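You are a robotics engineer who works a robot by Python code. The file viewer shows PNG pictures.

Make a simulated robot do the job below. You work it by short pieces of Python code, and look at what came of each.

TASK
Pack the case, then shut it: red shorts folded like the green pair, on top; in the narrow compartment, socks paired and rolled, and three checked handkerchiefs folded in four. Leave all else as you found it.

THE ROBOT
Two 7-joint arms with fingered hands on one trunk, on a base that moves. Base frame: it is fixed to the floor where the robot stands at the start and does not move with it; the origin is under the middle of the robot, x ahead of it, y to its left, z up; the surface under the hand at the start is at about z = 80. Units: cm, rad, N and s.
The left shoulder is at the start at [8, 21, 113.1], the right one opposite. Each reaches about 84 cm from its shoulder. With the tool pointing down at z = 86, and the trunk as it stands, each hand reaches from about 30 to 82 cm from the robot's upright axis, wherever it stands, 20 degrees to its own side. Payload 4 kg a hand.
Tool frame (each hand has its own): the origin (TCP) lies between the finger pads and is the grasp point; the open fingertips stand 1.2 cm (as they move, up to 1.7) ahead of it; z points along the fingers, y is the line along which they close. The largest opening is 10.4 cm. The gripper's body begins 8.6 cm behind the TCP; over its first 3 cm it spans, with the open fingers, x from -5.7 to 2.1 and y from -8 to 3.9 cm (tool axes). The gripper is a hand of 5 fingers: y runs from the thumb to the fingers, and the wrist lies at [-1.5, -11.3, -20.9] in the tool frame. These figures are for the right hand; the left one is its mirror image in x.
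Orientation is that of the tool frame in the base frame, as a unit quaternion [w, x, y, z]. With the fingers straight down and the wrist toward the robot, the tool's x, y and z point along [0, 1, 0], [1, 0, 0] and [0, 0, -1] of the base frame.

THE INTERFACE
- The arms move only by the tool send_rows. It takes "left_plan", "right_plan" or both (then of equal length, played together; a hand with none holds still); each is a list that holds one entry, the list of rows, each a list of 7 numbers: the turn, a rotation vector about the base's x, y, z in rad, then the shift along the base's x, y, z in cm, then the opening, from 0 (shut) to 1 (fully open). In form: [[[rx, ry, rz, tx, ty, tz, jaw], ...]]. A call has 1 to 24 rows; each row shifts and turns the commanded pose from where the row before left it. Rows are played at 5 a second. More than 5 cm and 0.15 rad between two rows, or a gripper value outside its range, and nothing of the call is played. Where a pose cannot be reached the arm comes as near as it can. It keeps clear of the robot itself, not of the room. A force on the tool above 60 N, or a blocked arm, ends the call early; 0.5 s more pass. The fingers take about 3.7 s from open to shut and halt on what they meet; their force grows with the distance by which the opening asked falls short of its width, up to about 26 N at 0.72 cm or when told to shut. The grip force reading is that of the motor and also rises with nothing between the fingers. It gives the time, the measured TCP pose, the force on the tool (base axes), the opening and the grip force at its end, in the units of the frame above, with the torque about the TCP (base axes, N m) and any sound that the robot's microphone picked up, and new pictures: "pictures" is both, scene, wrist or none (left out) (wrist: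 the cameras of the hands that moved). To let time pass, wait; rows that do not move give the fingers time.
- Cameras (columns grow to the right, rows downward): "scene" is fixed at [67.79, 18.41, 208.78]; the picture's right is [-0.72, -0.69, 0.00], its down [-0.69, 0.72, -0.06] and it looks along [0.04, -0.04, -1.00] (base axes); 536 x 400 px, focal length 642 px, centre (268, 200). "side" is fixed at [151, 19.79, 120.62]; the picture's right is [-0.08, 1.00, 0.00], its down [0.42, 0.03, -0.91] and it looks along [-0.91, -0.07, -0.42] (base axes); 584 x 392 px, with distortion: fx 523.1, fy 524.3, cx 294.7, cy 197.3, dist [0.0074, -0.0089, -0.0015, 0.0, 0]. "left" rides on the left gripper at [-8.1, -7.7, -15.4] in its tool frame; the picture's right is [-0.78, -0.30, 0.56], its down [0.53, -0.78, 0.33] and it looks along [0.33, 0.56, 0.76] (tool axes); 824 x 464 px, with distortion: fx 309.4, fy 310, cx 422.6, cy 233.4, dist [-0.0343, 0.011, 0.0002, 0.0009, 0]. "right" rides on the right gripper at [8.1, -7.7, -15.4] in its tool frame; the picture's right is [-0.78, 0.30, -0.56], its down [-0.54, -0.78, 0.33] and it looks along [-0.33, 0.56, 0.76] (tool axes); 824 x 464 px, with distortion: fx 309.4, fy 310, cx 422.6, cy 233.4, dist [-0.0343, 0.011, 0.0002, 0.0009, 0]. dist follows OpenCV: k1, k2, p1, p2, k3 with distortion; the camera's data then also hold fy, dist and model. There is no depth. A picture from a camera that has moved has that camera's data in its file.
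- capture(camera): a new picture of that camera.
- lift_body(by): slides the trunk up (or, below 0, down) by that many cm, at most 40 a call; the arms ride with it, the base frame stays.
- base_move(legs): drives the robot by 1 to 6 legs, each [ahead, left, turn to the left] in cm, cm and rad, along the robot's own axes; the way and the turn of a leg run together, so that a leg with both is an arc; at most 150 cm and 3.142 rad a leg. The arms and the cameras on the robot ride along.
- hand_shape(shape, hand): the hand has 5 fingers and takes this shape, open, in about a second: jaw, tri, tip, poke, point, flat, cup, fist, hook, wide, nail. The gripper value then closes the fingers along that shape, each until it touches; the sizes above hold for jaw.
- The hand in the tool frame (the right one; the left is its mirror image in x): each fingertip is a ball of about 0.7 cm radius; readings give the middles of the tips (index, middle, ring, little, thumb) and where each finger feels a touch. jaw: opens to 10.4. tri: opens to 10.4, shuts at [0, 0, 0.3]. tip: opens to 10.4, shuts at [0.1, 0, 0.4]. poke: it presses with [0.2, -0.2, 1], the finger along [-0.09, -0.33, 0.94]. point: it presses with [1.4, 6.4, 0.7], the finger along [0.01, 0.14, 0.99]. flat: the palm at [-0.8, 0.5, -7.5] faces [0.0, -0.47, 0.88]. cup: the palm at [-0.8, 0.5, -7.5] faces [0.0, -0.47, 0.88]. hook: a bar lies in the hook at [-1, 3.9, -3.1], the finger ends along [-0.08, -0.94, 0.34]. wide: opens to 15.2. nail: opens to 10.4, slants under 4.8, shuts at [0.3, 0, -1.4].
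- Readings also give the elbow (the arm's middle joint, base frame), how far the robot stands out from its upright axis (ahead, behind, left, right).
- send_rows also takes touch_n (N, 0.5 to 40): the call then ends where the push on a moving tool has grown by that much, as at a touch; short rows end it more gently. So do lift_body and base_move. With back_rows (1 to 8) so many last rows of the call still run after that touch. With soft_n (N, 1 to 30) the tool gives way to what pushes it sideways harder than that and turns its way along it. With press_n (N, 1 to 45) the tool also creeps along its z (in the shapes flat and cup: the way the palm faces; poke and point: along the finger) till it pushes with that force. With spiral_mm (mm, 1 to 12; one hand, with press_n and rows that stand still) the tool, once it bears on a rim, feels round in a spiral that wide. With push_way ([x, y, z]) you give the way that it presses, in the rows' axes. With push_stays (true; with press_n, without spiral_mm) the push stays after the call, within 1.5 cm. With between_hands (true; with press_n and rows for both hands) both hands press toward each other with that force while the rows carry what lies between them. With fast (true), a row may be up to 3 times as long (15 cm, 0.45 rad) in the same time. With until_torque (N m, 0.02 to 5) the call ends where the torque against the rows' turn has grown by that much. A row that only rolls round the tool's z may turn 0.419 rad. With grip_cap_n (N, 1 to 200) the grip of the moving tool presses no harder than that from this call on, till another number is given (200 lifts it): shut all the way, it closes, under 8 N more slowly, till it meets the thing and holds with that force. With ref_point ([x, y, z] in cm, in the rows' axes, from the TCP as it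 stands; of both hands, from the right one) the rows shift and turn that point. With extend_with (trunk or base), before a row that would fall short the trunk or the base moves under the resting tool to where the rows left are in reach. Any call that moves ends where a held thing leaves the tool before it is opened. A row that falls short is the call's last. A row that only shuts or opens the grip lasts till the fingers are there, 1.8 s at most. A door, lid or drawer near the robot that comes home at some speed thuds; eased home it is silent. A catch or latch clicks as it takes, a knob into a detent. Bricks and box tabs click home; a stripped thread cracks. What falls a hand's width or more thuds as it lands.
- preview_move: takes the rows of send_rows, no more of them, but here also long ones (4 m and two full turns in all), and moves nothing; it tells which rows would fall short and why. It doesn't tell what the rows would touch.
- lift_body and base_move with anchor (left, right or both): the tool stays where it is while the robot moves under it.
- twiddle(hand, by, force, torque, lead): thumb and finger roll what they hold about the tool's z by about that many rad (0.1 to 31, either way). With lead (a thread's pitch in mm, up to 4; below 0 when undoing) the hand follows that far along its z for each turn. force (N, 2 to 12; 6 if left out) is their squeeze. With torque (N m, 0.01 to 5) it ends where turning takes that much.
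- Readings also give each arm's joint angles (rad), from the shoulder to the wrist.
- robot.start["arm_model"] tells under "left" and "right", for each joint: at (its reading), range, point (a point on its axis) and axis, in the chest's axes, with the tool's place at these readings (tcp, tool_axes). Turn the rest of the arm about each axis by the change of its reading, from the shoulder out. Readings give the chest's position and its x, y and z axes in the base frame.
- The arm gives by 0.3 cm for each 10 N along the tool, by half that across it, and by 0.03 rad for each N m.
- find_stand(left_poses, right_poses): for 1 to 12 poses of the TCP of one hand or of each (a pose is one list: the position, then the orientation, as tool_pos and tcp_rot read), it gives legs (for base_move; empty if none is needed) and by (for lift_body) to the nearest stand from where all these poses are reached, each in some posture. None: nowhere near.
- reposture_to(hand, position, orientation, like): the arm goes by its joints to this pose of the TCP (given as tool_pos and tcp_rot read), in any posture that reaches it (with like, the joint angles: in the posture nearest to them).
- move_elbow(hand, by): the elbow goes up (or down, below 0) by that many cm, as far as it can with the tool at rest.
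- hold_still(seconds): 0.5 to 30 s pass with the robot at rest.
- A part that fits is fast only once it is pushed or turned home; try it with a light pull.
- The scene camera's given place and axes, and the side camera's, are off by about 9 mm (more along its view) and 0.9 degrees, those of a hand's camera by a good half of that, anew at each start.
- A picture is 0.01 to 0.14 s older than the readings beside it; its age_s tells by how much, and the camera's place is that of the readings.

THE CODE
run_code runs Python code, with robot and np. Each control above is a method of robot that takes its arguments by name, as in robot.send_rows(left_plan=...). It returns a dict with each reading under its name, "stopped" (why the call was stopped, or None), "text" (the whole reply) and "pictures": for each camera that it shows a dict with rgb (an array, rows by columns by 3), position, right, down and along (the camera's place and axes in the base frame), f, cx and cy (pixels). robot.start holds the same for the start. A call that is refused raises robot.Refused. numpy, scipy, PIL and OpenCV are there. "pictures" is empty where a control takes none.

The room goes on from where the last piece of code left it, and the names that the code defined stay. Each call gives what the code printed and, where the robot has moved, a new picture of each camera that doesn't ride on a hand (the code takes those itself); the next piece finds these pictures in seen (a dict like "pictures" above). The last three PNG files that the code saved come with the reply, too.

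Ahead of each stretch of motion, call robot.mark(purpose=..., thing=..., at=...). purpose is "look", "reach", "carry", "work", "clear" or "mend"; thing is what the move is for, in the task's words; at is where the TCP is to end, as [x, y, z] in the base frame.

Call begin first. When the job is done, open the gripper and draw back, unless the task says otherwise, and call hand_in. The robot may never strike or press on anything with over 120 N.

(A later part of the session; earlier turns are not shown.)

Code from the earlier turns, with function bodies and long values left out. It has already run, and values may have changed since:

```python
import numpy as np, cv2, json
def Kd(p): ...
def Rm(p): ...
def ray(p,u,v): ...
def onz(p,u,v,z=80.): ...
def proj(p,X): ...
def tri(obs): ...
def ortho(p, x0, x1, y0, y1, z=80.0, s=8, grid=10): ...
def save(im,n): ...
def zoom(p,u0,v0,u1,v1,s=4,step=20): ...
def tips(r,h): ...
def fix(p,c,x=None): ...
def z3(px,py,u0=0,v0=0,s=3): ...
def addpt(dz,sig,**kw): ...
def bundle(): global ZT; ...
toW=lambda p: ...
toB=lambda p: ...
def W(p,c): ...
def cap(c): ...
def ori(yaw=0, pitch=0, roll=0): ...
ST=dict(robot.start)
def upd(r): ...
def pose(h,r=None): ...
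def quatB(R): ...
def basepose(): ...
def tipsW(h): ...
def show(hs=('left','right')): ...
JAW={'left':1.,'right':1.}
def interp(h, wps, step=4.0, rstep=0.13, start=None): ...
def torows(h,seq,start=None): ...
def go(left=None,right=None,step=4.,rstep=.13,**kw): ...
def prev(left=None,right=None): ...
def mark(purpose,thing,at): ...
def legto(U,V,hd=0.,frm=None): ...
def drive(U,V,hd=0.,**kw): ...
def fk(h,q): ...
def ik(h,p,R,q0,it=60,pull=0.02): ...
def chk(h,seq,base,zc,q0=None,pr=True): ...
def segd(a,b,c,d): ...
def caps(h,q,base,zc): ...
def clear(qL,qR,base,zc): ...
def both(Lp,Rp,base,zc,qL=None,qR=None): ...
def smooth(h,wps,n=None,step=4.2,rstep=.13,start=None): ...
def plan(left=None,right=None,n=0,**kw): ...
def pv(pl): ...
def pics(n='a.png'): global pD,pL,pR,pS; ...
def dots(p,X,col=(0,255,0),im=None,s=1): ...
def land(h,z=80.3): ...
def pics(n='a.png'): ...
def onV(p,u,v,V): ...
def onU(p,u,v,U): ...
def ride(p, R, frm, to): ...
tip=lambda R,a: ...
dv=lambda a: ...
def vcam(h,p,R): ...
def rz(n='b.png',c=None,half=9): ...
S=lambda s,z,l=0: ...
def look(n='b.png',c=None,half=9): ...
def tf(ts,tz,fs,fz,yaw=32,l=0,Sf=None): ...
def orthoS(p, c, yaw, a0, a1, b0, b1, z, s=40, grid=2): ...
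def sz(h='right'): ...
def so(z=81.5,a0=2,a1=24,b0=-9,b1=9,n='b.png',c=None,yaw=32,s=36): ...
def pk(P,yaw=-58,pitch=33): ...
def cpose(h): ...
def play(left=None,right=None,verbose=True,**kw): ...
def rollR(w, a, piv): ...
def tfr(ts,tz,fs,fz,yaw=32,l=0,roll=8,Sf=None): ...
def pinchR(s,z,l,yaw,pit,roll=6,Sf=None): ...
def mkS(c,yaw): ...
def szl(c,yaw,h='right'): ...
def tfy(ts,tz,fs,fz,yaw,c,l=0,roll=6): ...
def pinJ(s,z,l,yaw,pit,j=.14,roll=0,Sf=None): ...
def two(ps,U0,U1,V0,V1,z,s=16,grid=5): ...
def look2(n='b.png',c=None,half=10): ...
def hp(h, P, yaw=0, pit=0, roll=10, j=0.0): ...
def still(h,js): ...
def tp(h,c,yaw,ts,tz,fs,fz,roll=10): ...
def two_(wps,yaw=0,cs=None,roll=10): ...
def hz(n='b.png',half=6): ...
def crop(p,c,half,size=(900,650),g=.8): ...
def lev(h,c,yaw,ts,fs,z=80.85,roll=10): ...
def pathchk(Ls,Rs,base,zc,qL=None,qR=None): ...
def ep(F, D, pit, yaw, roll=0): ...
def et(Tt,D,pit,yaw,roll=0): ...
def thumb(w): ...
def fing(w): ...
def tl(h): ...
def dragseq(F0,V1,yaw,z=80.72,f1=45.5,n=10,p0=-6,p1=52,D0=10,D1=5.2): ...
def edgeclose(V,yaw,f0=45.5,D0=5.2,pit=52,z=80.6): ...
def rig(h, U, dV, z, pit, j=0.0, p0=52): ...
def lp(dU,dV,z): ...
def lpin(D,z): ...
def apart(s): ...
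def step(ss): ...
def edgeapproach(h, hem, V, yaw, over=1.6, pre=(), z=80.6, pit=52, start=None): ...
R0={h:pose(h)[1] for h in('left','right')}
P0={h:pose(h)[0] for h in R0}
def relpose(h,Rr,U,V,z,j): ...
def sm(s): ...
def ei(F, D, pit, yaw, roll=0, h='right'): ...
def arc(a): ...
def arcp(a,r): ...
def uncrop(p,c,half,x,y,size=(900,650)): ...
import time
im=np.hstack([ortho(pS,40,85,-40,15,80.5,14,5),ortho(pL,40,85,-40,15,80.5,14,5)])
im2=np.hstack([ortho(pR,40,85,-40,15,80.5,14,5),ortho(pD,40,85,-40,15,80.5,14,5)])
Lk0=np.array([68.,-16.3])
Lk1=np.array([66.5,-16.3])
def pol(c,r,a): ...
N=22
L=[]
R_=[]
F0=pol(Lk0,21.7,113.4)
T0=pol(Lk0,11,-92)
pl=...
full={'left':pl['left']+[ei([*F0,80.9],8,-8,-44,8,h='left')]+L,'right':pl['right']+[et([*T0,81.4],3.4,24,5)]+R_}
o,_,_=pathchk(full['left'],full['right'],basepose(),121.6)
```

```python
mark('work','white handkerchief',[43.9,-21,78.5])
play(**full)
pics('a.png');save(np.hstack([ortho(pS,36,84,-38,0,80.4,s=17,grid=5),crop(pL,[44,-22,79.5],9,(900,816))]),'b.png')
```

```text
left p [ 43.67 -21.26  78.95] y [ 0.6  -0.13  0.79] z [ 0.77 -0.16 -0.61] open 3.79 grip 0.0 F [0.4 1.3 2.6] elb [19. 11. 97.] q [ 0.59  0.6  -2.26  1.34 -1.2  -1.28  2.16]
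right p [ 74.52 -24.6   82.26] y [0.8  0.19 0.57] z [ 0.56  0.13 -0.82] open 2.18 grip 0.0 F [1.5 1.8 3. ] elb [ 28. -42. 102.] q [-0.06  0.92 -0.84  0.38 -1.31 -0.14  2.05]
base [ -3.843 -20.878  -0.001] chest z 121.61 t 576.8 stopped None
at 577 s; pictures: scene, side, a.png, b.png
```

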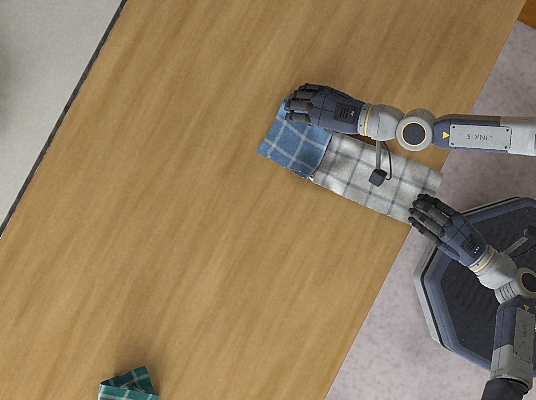

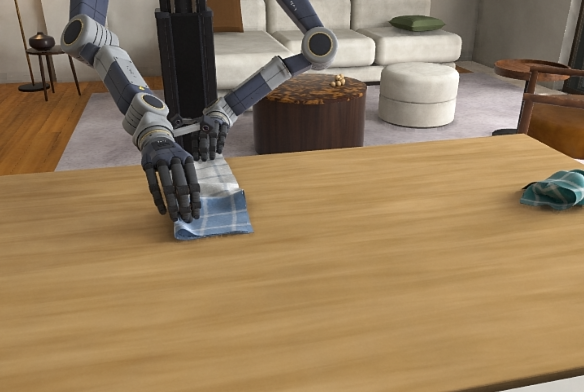

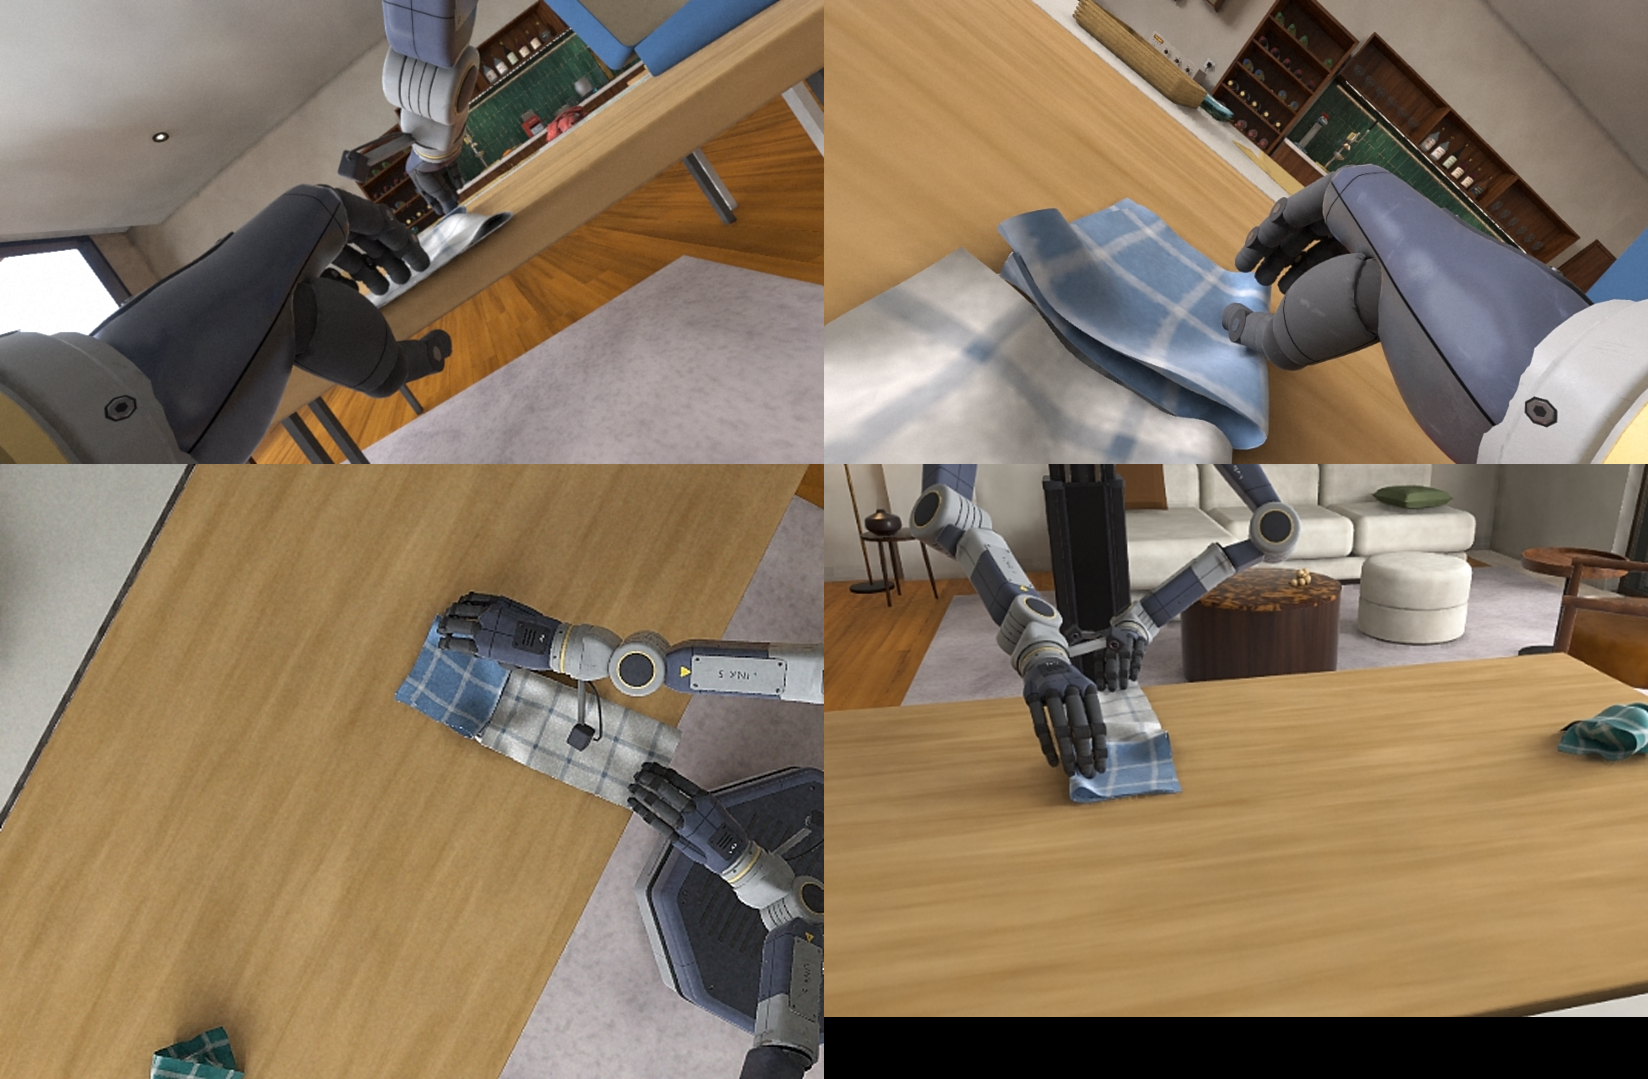

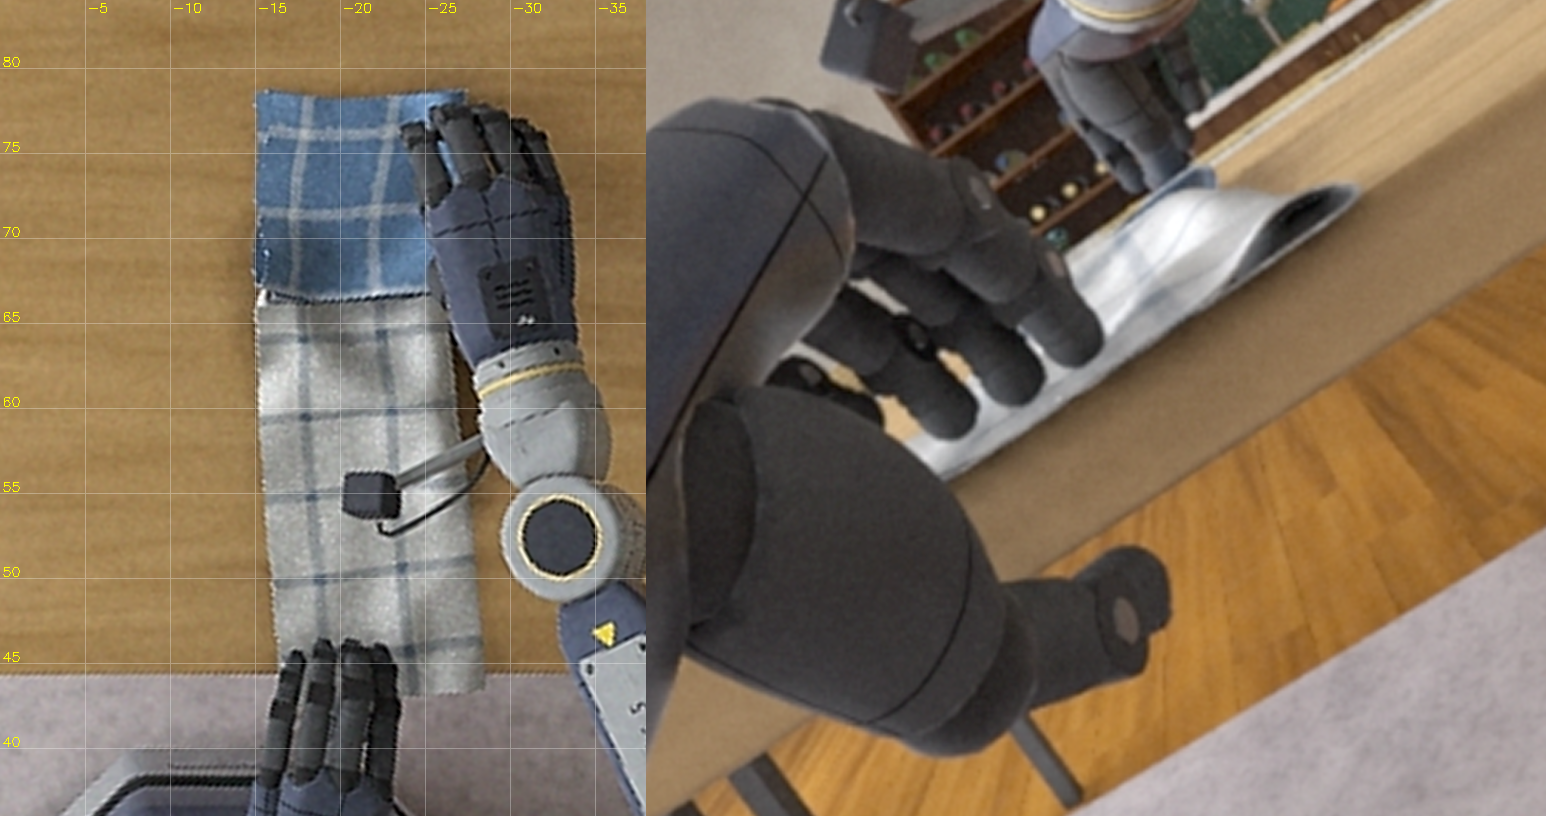

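```python
b=basepose()
for bu in(-3.84,2,6):
    print('base',bu)
    for (U,z,p) in[(55,99,35),(66,103,22),(72,97,30),(77.5,91.5,35),(77.5,91.5,45),(73,88,35),(68.5,83.6,35)]:
        res=chk('left',[(np.array([U,-21.3,z]),ori(-12,p))],[bu,b[1],0],121.6,pr=False);print((U,z,p),res.round(2),end=' ')
    print()
save(np.hstack([crop(pR,[67,-20,81],8),crop(pD,[72,-21,81],10)]),'b.png')
```

```text
base -3.84
(55, 99, 35) [[  0.     0.     0.85 100.93]] (66, 103, 22) [[  0.     0.     0.87 112.42]] (72, 97, 30) [[  0.     0.     0.86 109.58]] (77.5, 91.5, 35) [[  0.     0.     0.3  108.85]] (77.5, 91.5, 45) [[  0.     0.     0.31 106.  ]] (73, 88, 35) [[  0.     0.     0.6  104.56]] (68.5, 83.6, 35) [[  0.     0.     0.75 100.65]] 
base 2
(55, 99, 35) [[ 0.    0.    0.66 97.39]] (66, 103, 22) [[  0.     0.     0.88 110.82]] (72, 97, 30) [[  0.     0.     1.07 106.97]] (77.5, 91.5, 35) [[  0.     0.     0.8  105.28]] (77.5, 91.5, 45) [[  0.     0.     0.79 101.68]] (73, 88, 35) [[  0.     0.     0.96 101.6 ]] (68.5, 83.6, 35) [[ 0.    0.    1.05 97.98]] 
base 6
(55, 99, 35) [[ 0.    0.    0.54 94.75]] (66, 103, 22) [[  0.     0.     0.78 109.88]] (72, 97, 30) [[  0.     0.     1.1  105.22]] (77.5, 91.5, 35) [[  0.     0.     1.03 103.31]] (77.5, 91.5, 45) [[ 0.    0.    1.01 99.96]] (73, 88, 35) [[ 0.    0.    1.16 99.72]] (68.5, 83.6, 35) [[ 0.    0.    1.22 96.24]]
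at 577 s; pictures: b.png
```

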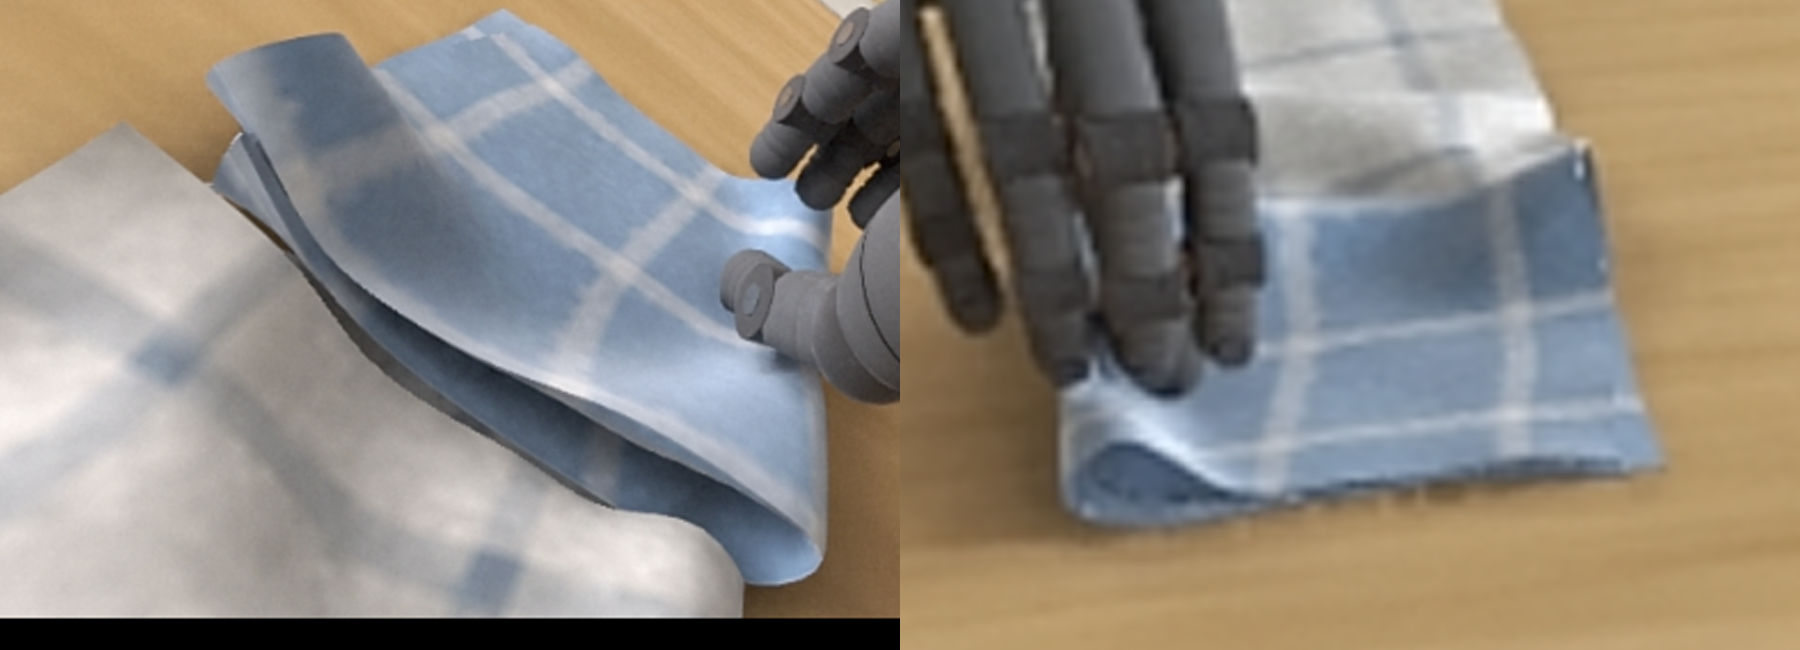

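```python
Vp=fing((*pose('left'),JAW['left']))[1];print(Vp)
mark('reach','white handkerchief',[43.4,Vp,80.6])
cL=edgeclose(Vp,-12,z=80.62)
T=np.array([73.4,-24.85])
R_=[et([T[0]-d,T[1],80.9],3.4,35,13) for d in(0,0,0,.1,.35,.65,.9,1.,1.)]
play(left=cL,right=R_,grip_cap_n=14)
R0['left']=pose('left')[1];P0['left']=pose('left')[0];h='left'
wl=[rig(h,44.4,0,83.5,50),rig(h,49.5,.3,92,40),rig(h,57.5,.8,99.5,28),rig(h,64.6,1.2,102.4,20)]
wr=[et([72.4,-25,84],3.4,33,14),([70,-34,88],ori(24,18),.25),([64,-45,90],ori(38,6),.3)]
pl=plan(left=wl,right=wr,step=3.2)
o,_,_=pathchk(pl['left'],pl['right'],basepose(),121.6);print(o[:,6])
r=pv(pl)
if 'every row' in r['text'] and o[:,6].min()>0:
    mark('work','white handkerchief',wl[-1][0])
    play(**pl);pics('a.png');save(np.hstack([crop(pD,[66,-21,91],17),crop(pR,[66,-21,86],14)]),'b.png')
```

```text
-21.671796121509537
left p [ 43.39 -21.53  80.79] y [ 0.6  -0.12  0.79] z [ 0.77 -0.16 -0.62] open 0.0 grip 13.6 F [ 0.6 -0.4  6.3] elb [19. 12. 97.] q [ 0.61  0.61 -2.25  1.42 -1.18 -1.29  2.09]
right p [ 73.56 -24.59  82.31] y [0.8  0.18 0.58] z [ 0.56  0.13 -0.82] open 2.09 grip 0.1 F [ 2.7 -0.3  2.7] elb [ 27. -43. 101.] q [-0.02  0.88 -0.86  0.48 -1.08 -0.16  1.8 ]
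base [ -3.843 -20.878  -0.001] chest z 121.61 t 579.5 stopped None
[ 9.33  8.25  6.36  5.47  5.96  7.28  9.72 12.92 14.94 17.08]
10 rows: every row is in reach
left fingertips at the last pose, as now bent (base frame): [[68.6, -1.4, 102.0], [68.4, 0.3, 101.9], [67.5, 1.9, 102.0], [67.0, 3.5, 102.9], [67.3, -1.0, 101.6]]
right fingertips at the last pose, as now bent (base frame): [[74.8, -22.9, 89.4], [76.2, -23.9, 89.5], [77.6, -24.9, 89.8], [78.9, -25.7, 91.0], [73.3, -26.1, 89.2]]
left p [ 64.67 -20.39 102.36] y [ 0.93 -0.12  0.35] z [ 0.33 -0.16 -0.93] open 0.0 grip 13.6 F [0.6 1.4 1.1] elb [ 31.  11. 114.] q [ 0.33  1.34 -1.4   1.32  0.55 -0.95  1.06]
right p [ 64.1  -45.03  89.65] y [0.79 0.61 0.1 ] z [ 0.08  0.06 -1.  ] open 3.14 grip 0.3 F [-0.4  1.  -2.9] elb [ 30. -57. 126.] q [ 0.51  1.7  -2.5   0.89  0.09  0.5   1.88]
base [ -3.843 -20.878  -0.001] chest z 121.56 t 583.2 stopped None
at 583 s; pictures: scene, side, a.png, b.png
```

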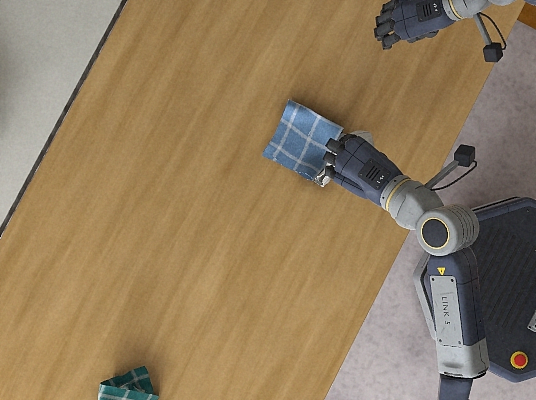

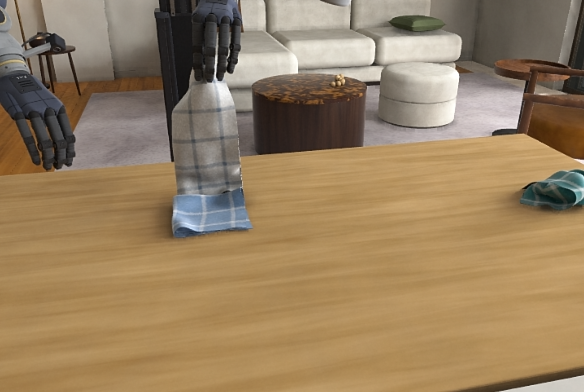

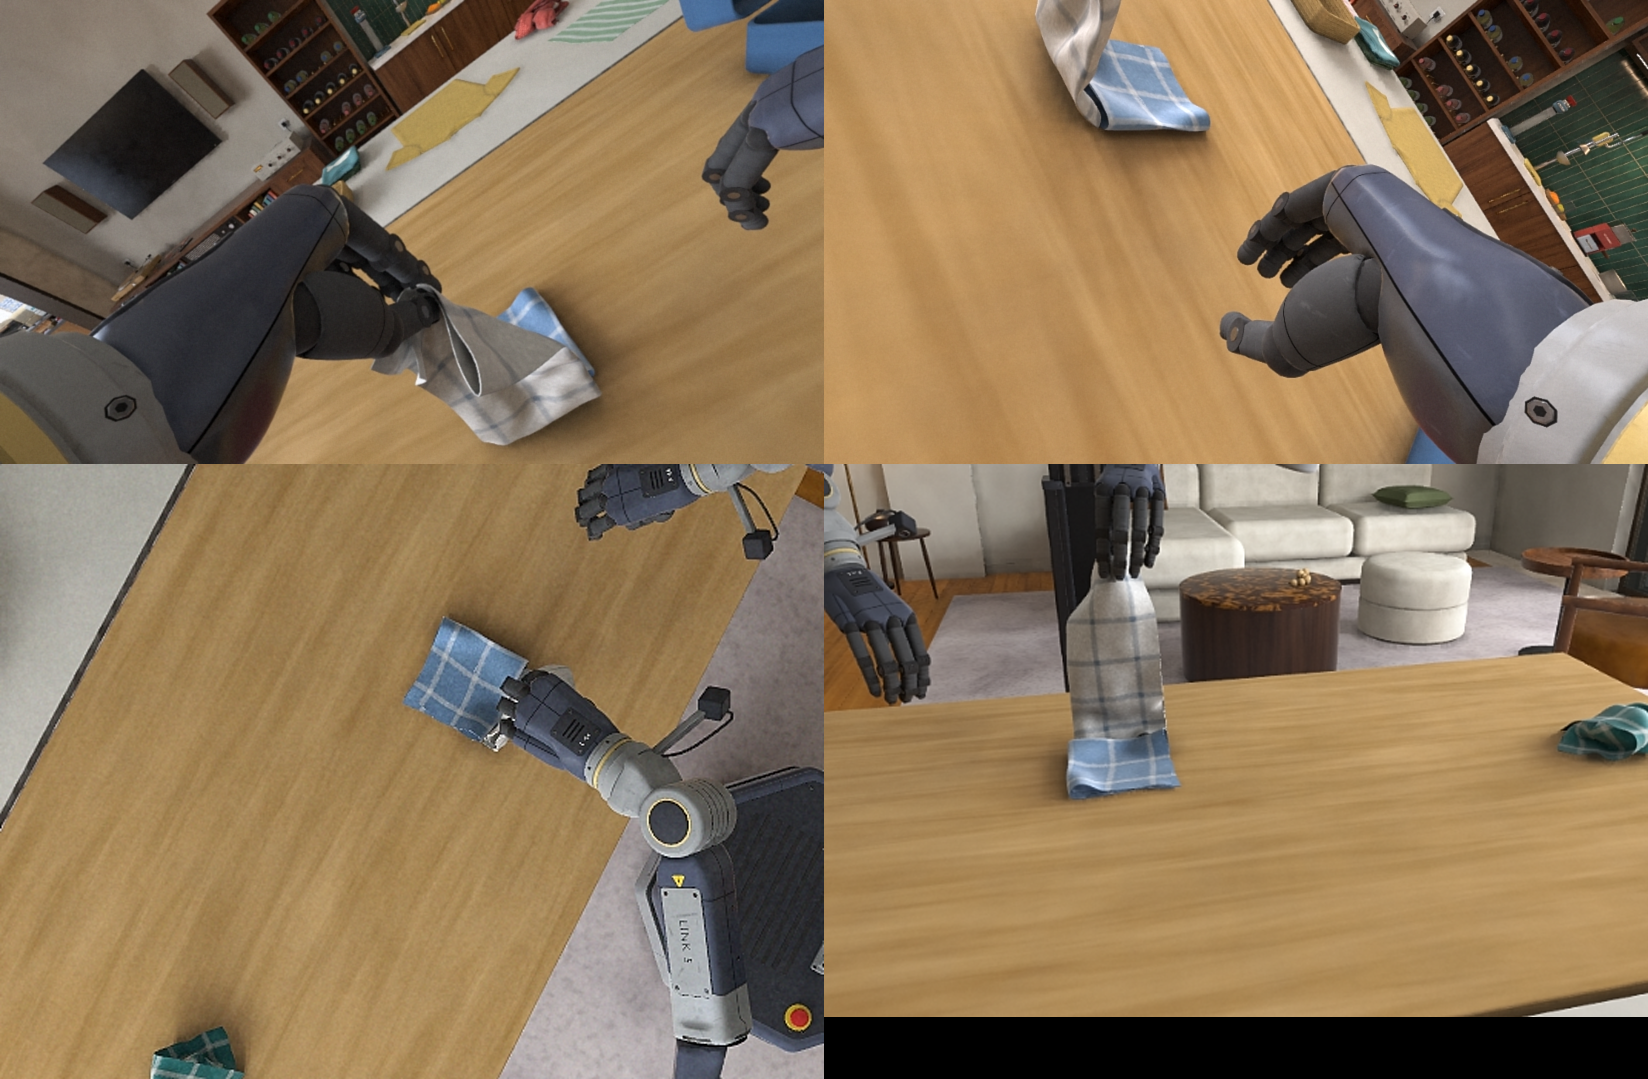

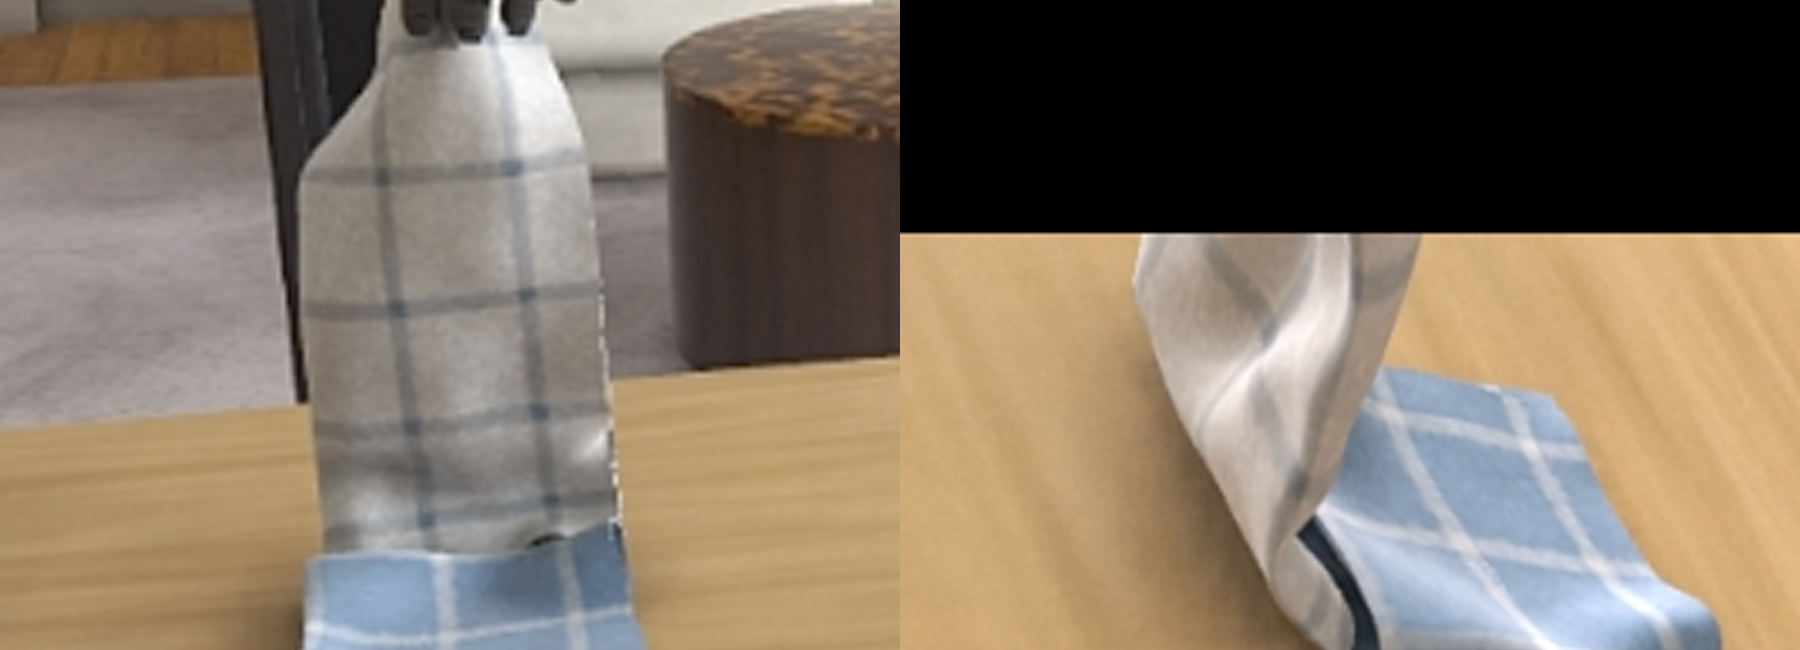

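```python
save(np.vstack([np.hstack([crop(pR,[66,-24,81],9),crop(pL,[64,-21,83],11)]),np.hstack([crop(pD,[66,-21,83],9),crop(pL,[64,-21,99],8)])]),'b.png')
save(two([pS,pL,pR],54,82,-32,-10,80.5,s=26,grid=2),'a.png')
```

```text
at 583 s; pictures: b.png, a.png
```

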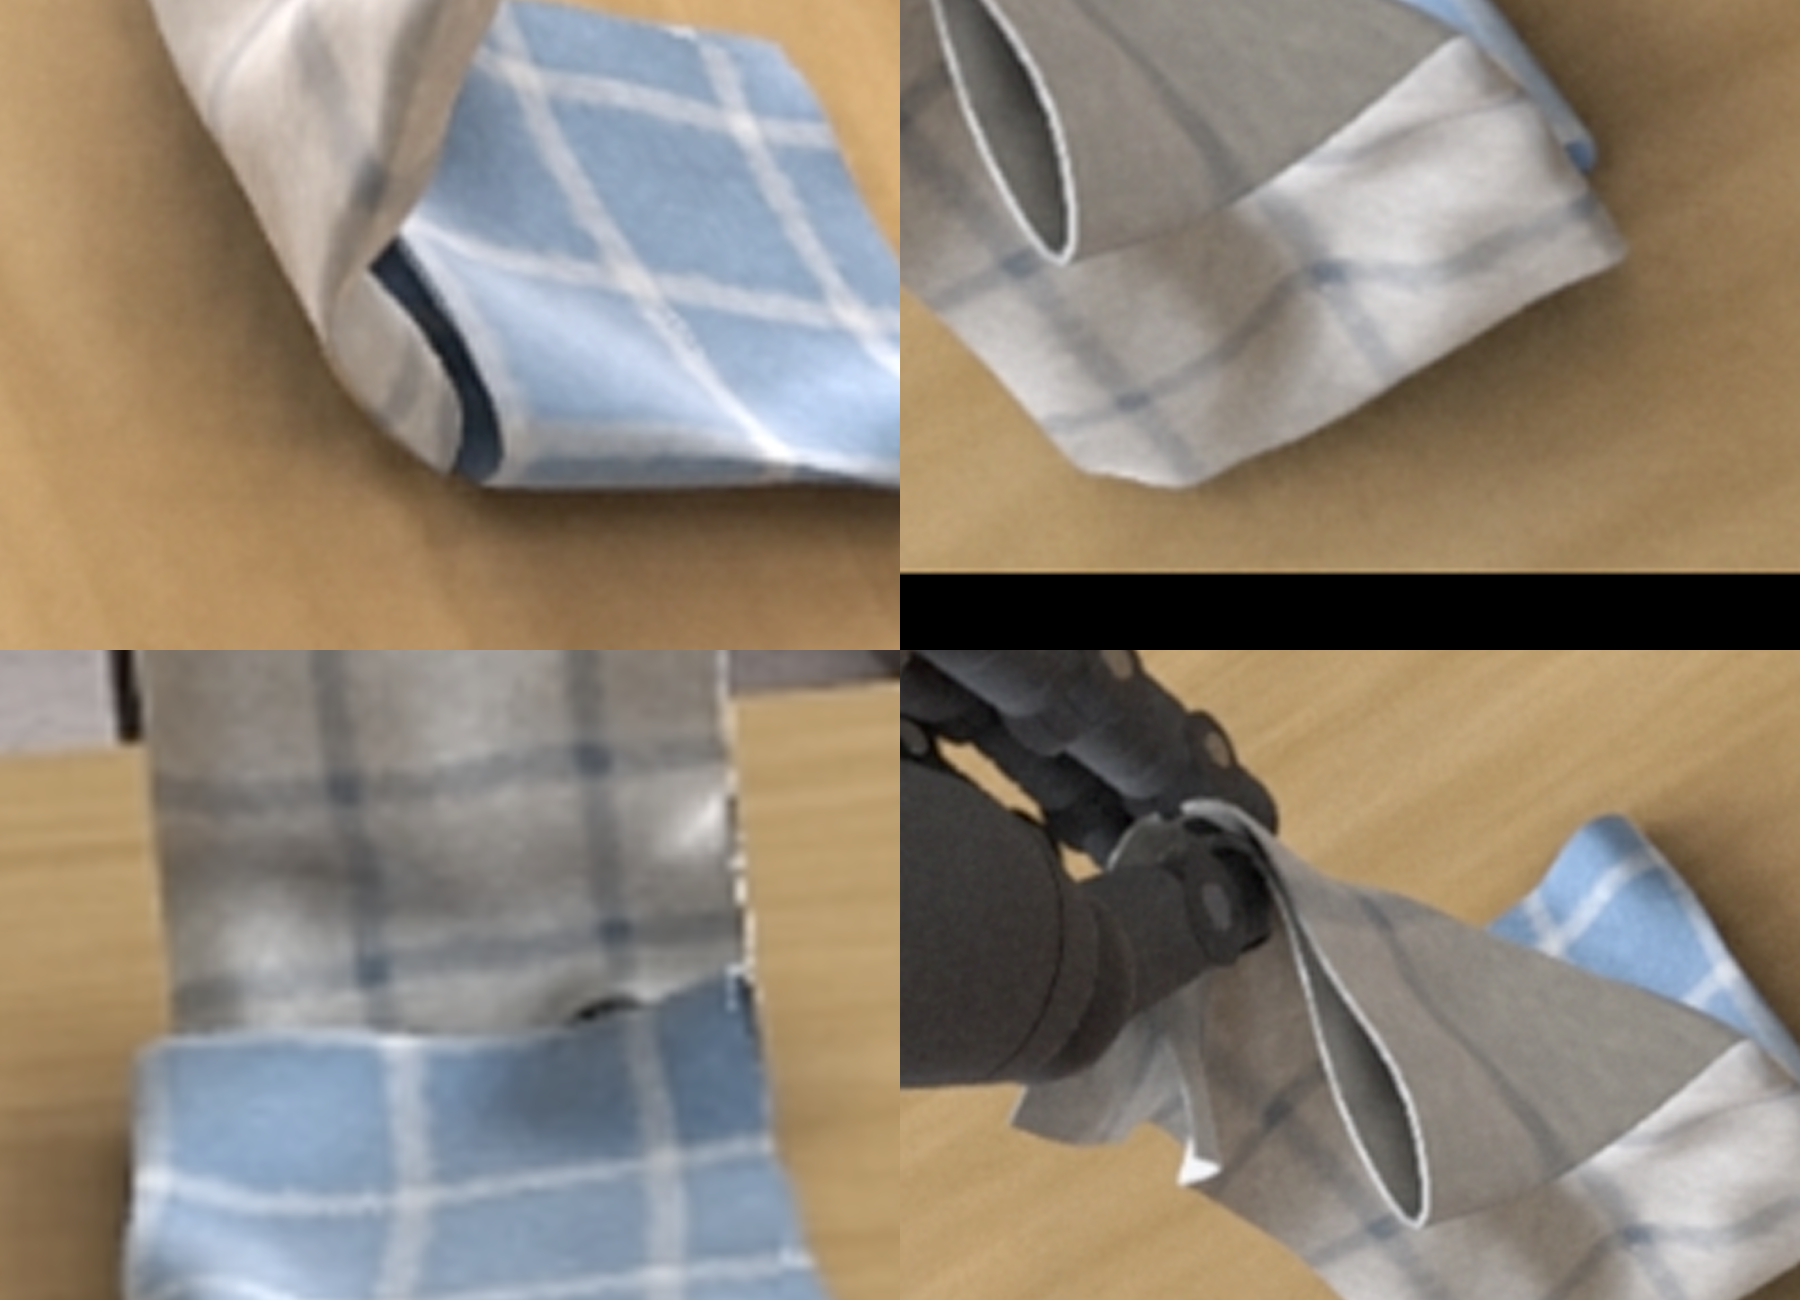

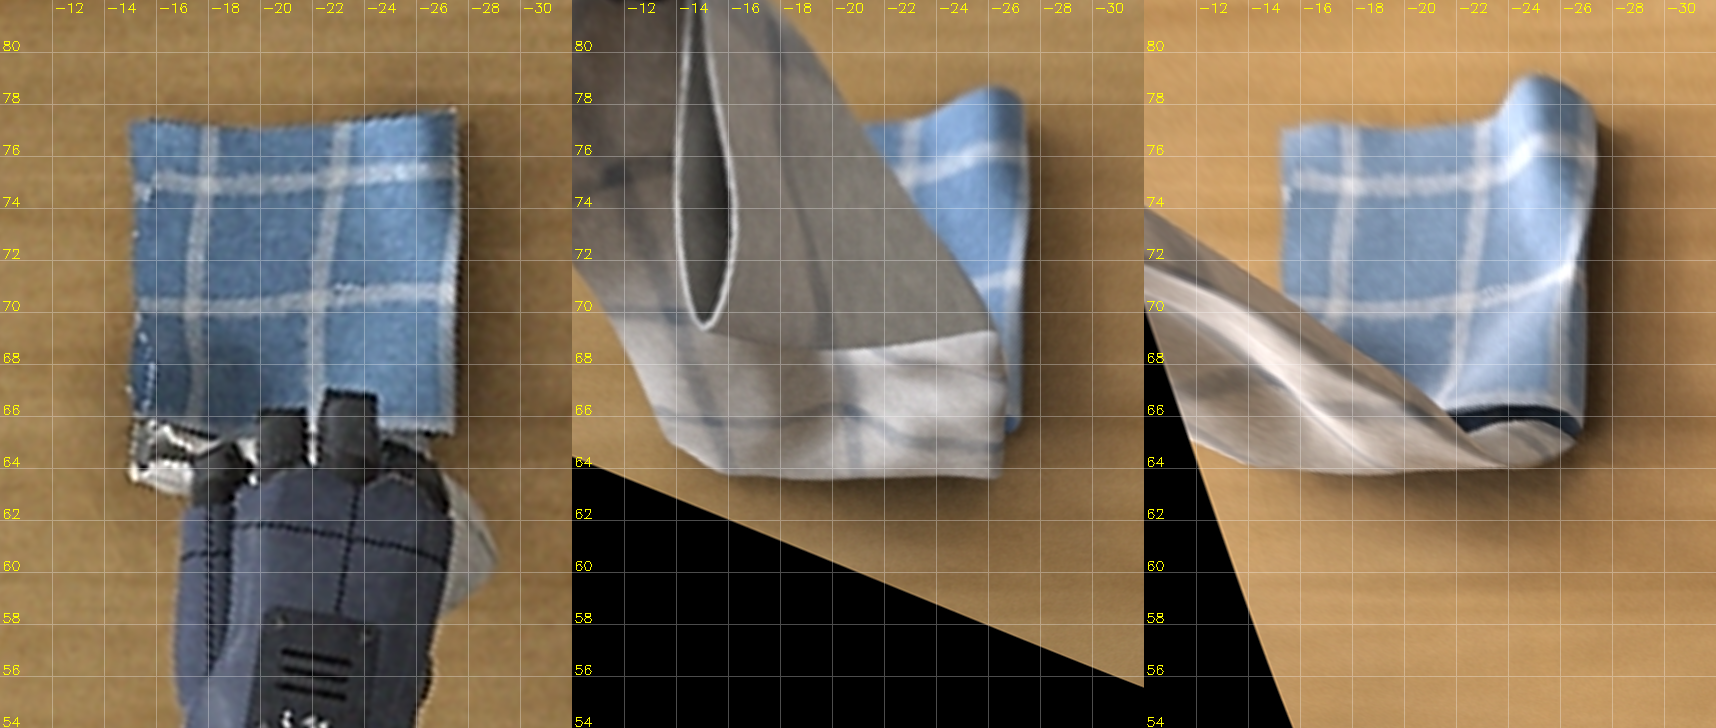

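```python
h='left';dV=1.0
wl=[rig(h,66.3,dV,104.1,19),rig(h,68.6,dV,103.4,21),rig(h,70.2,dV,101.3,23),rig(h,73.3,dV,97.8,27),rig(h,77.6,dV,93.5,33)]
a=smooth(h,wl,step=2.2)
b=smooth(h,[rig(h,76.2,dV,92.4,35),rig(h,71.3,dV,89.7,39),rig(h,69.6,dV,88.2,40)],step=2.2,start=a[-1])
pl={'left':a+b}
r=pv(pl)
if 'every row' in r['text']:
    mark('work','white handkerchief',b[-1][0])
    play(**pl);pics('a.png');save(np.vstack([np.hstack([crop(pR,[70,-22,84],10),crop(pL,[69,-21,84],10)]),np.hstack([crop(pD,[70,-21,84],10),ortho(pS,58,84,-39,-3,82,s=25,grid=2)])]),'b.png')
```

```text
14 rows: every row is in reach
left fingertips at the last pose, as now bent (base frame): [[73.4, -0.1, 88.3], [73.0, 1.6, 88.2], [72.3, 3.1, 88.1], [71.5, 4.7, 89.1], [72.3, 0.4, 87.6]]
left p [ 69.53 -20.45  88.27] y [ 0.75 -0.13  0.64] z [ 0.63 -0.16 -0.76] open 0.0 grip 13.6 F [-0.1  0.3  1.6] elb [ 26.   6. 101.] q [ 0.19  0.85 -1.23  0.94 -0.65 -0.48  1.6 ]
base [ -3.843 -20.878  -0.001] chest z 121.57 t 586.6 stopped None
at 587 s; pictures: scene, side, a.png, b.png
```

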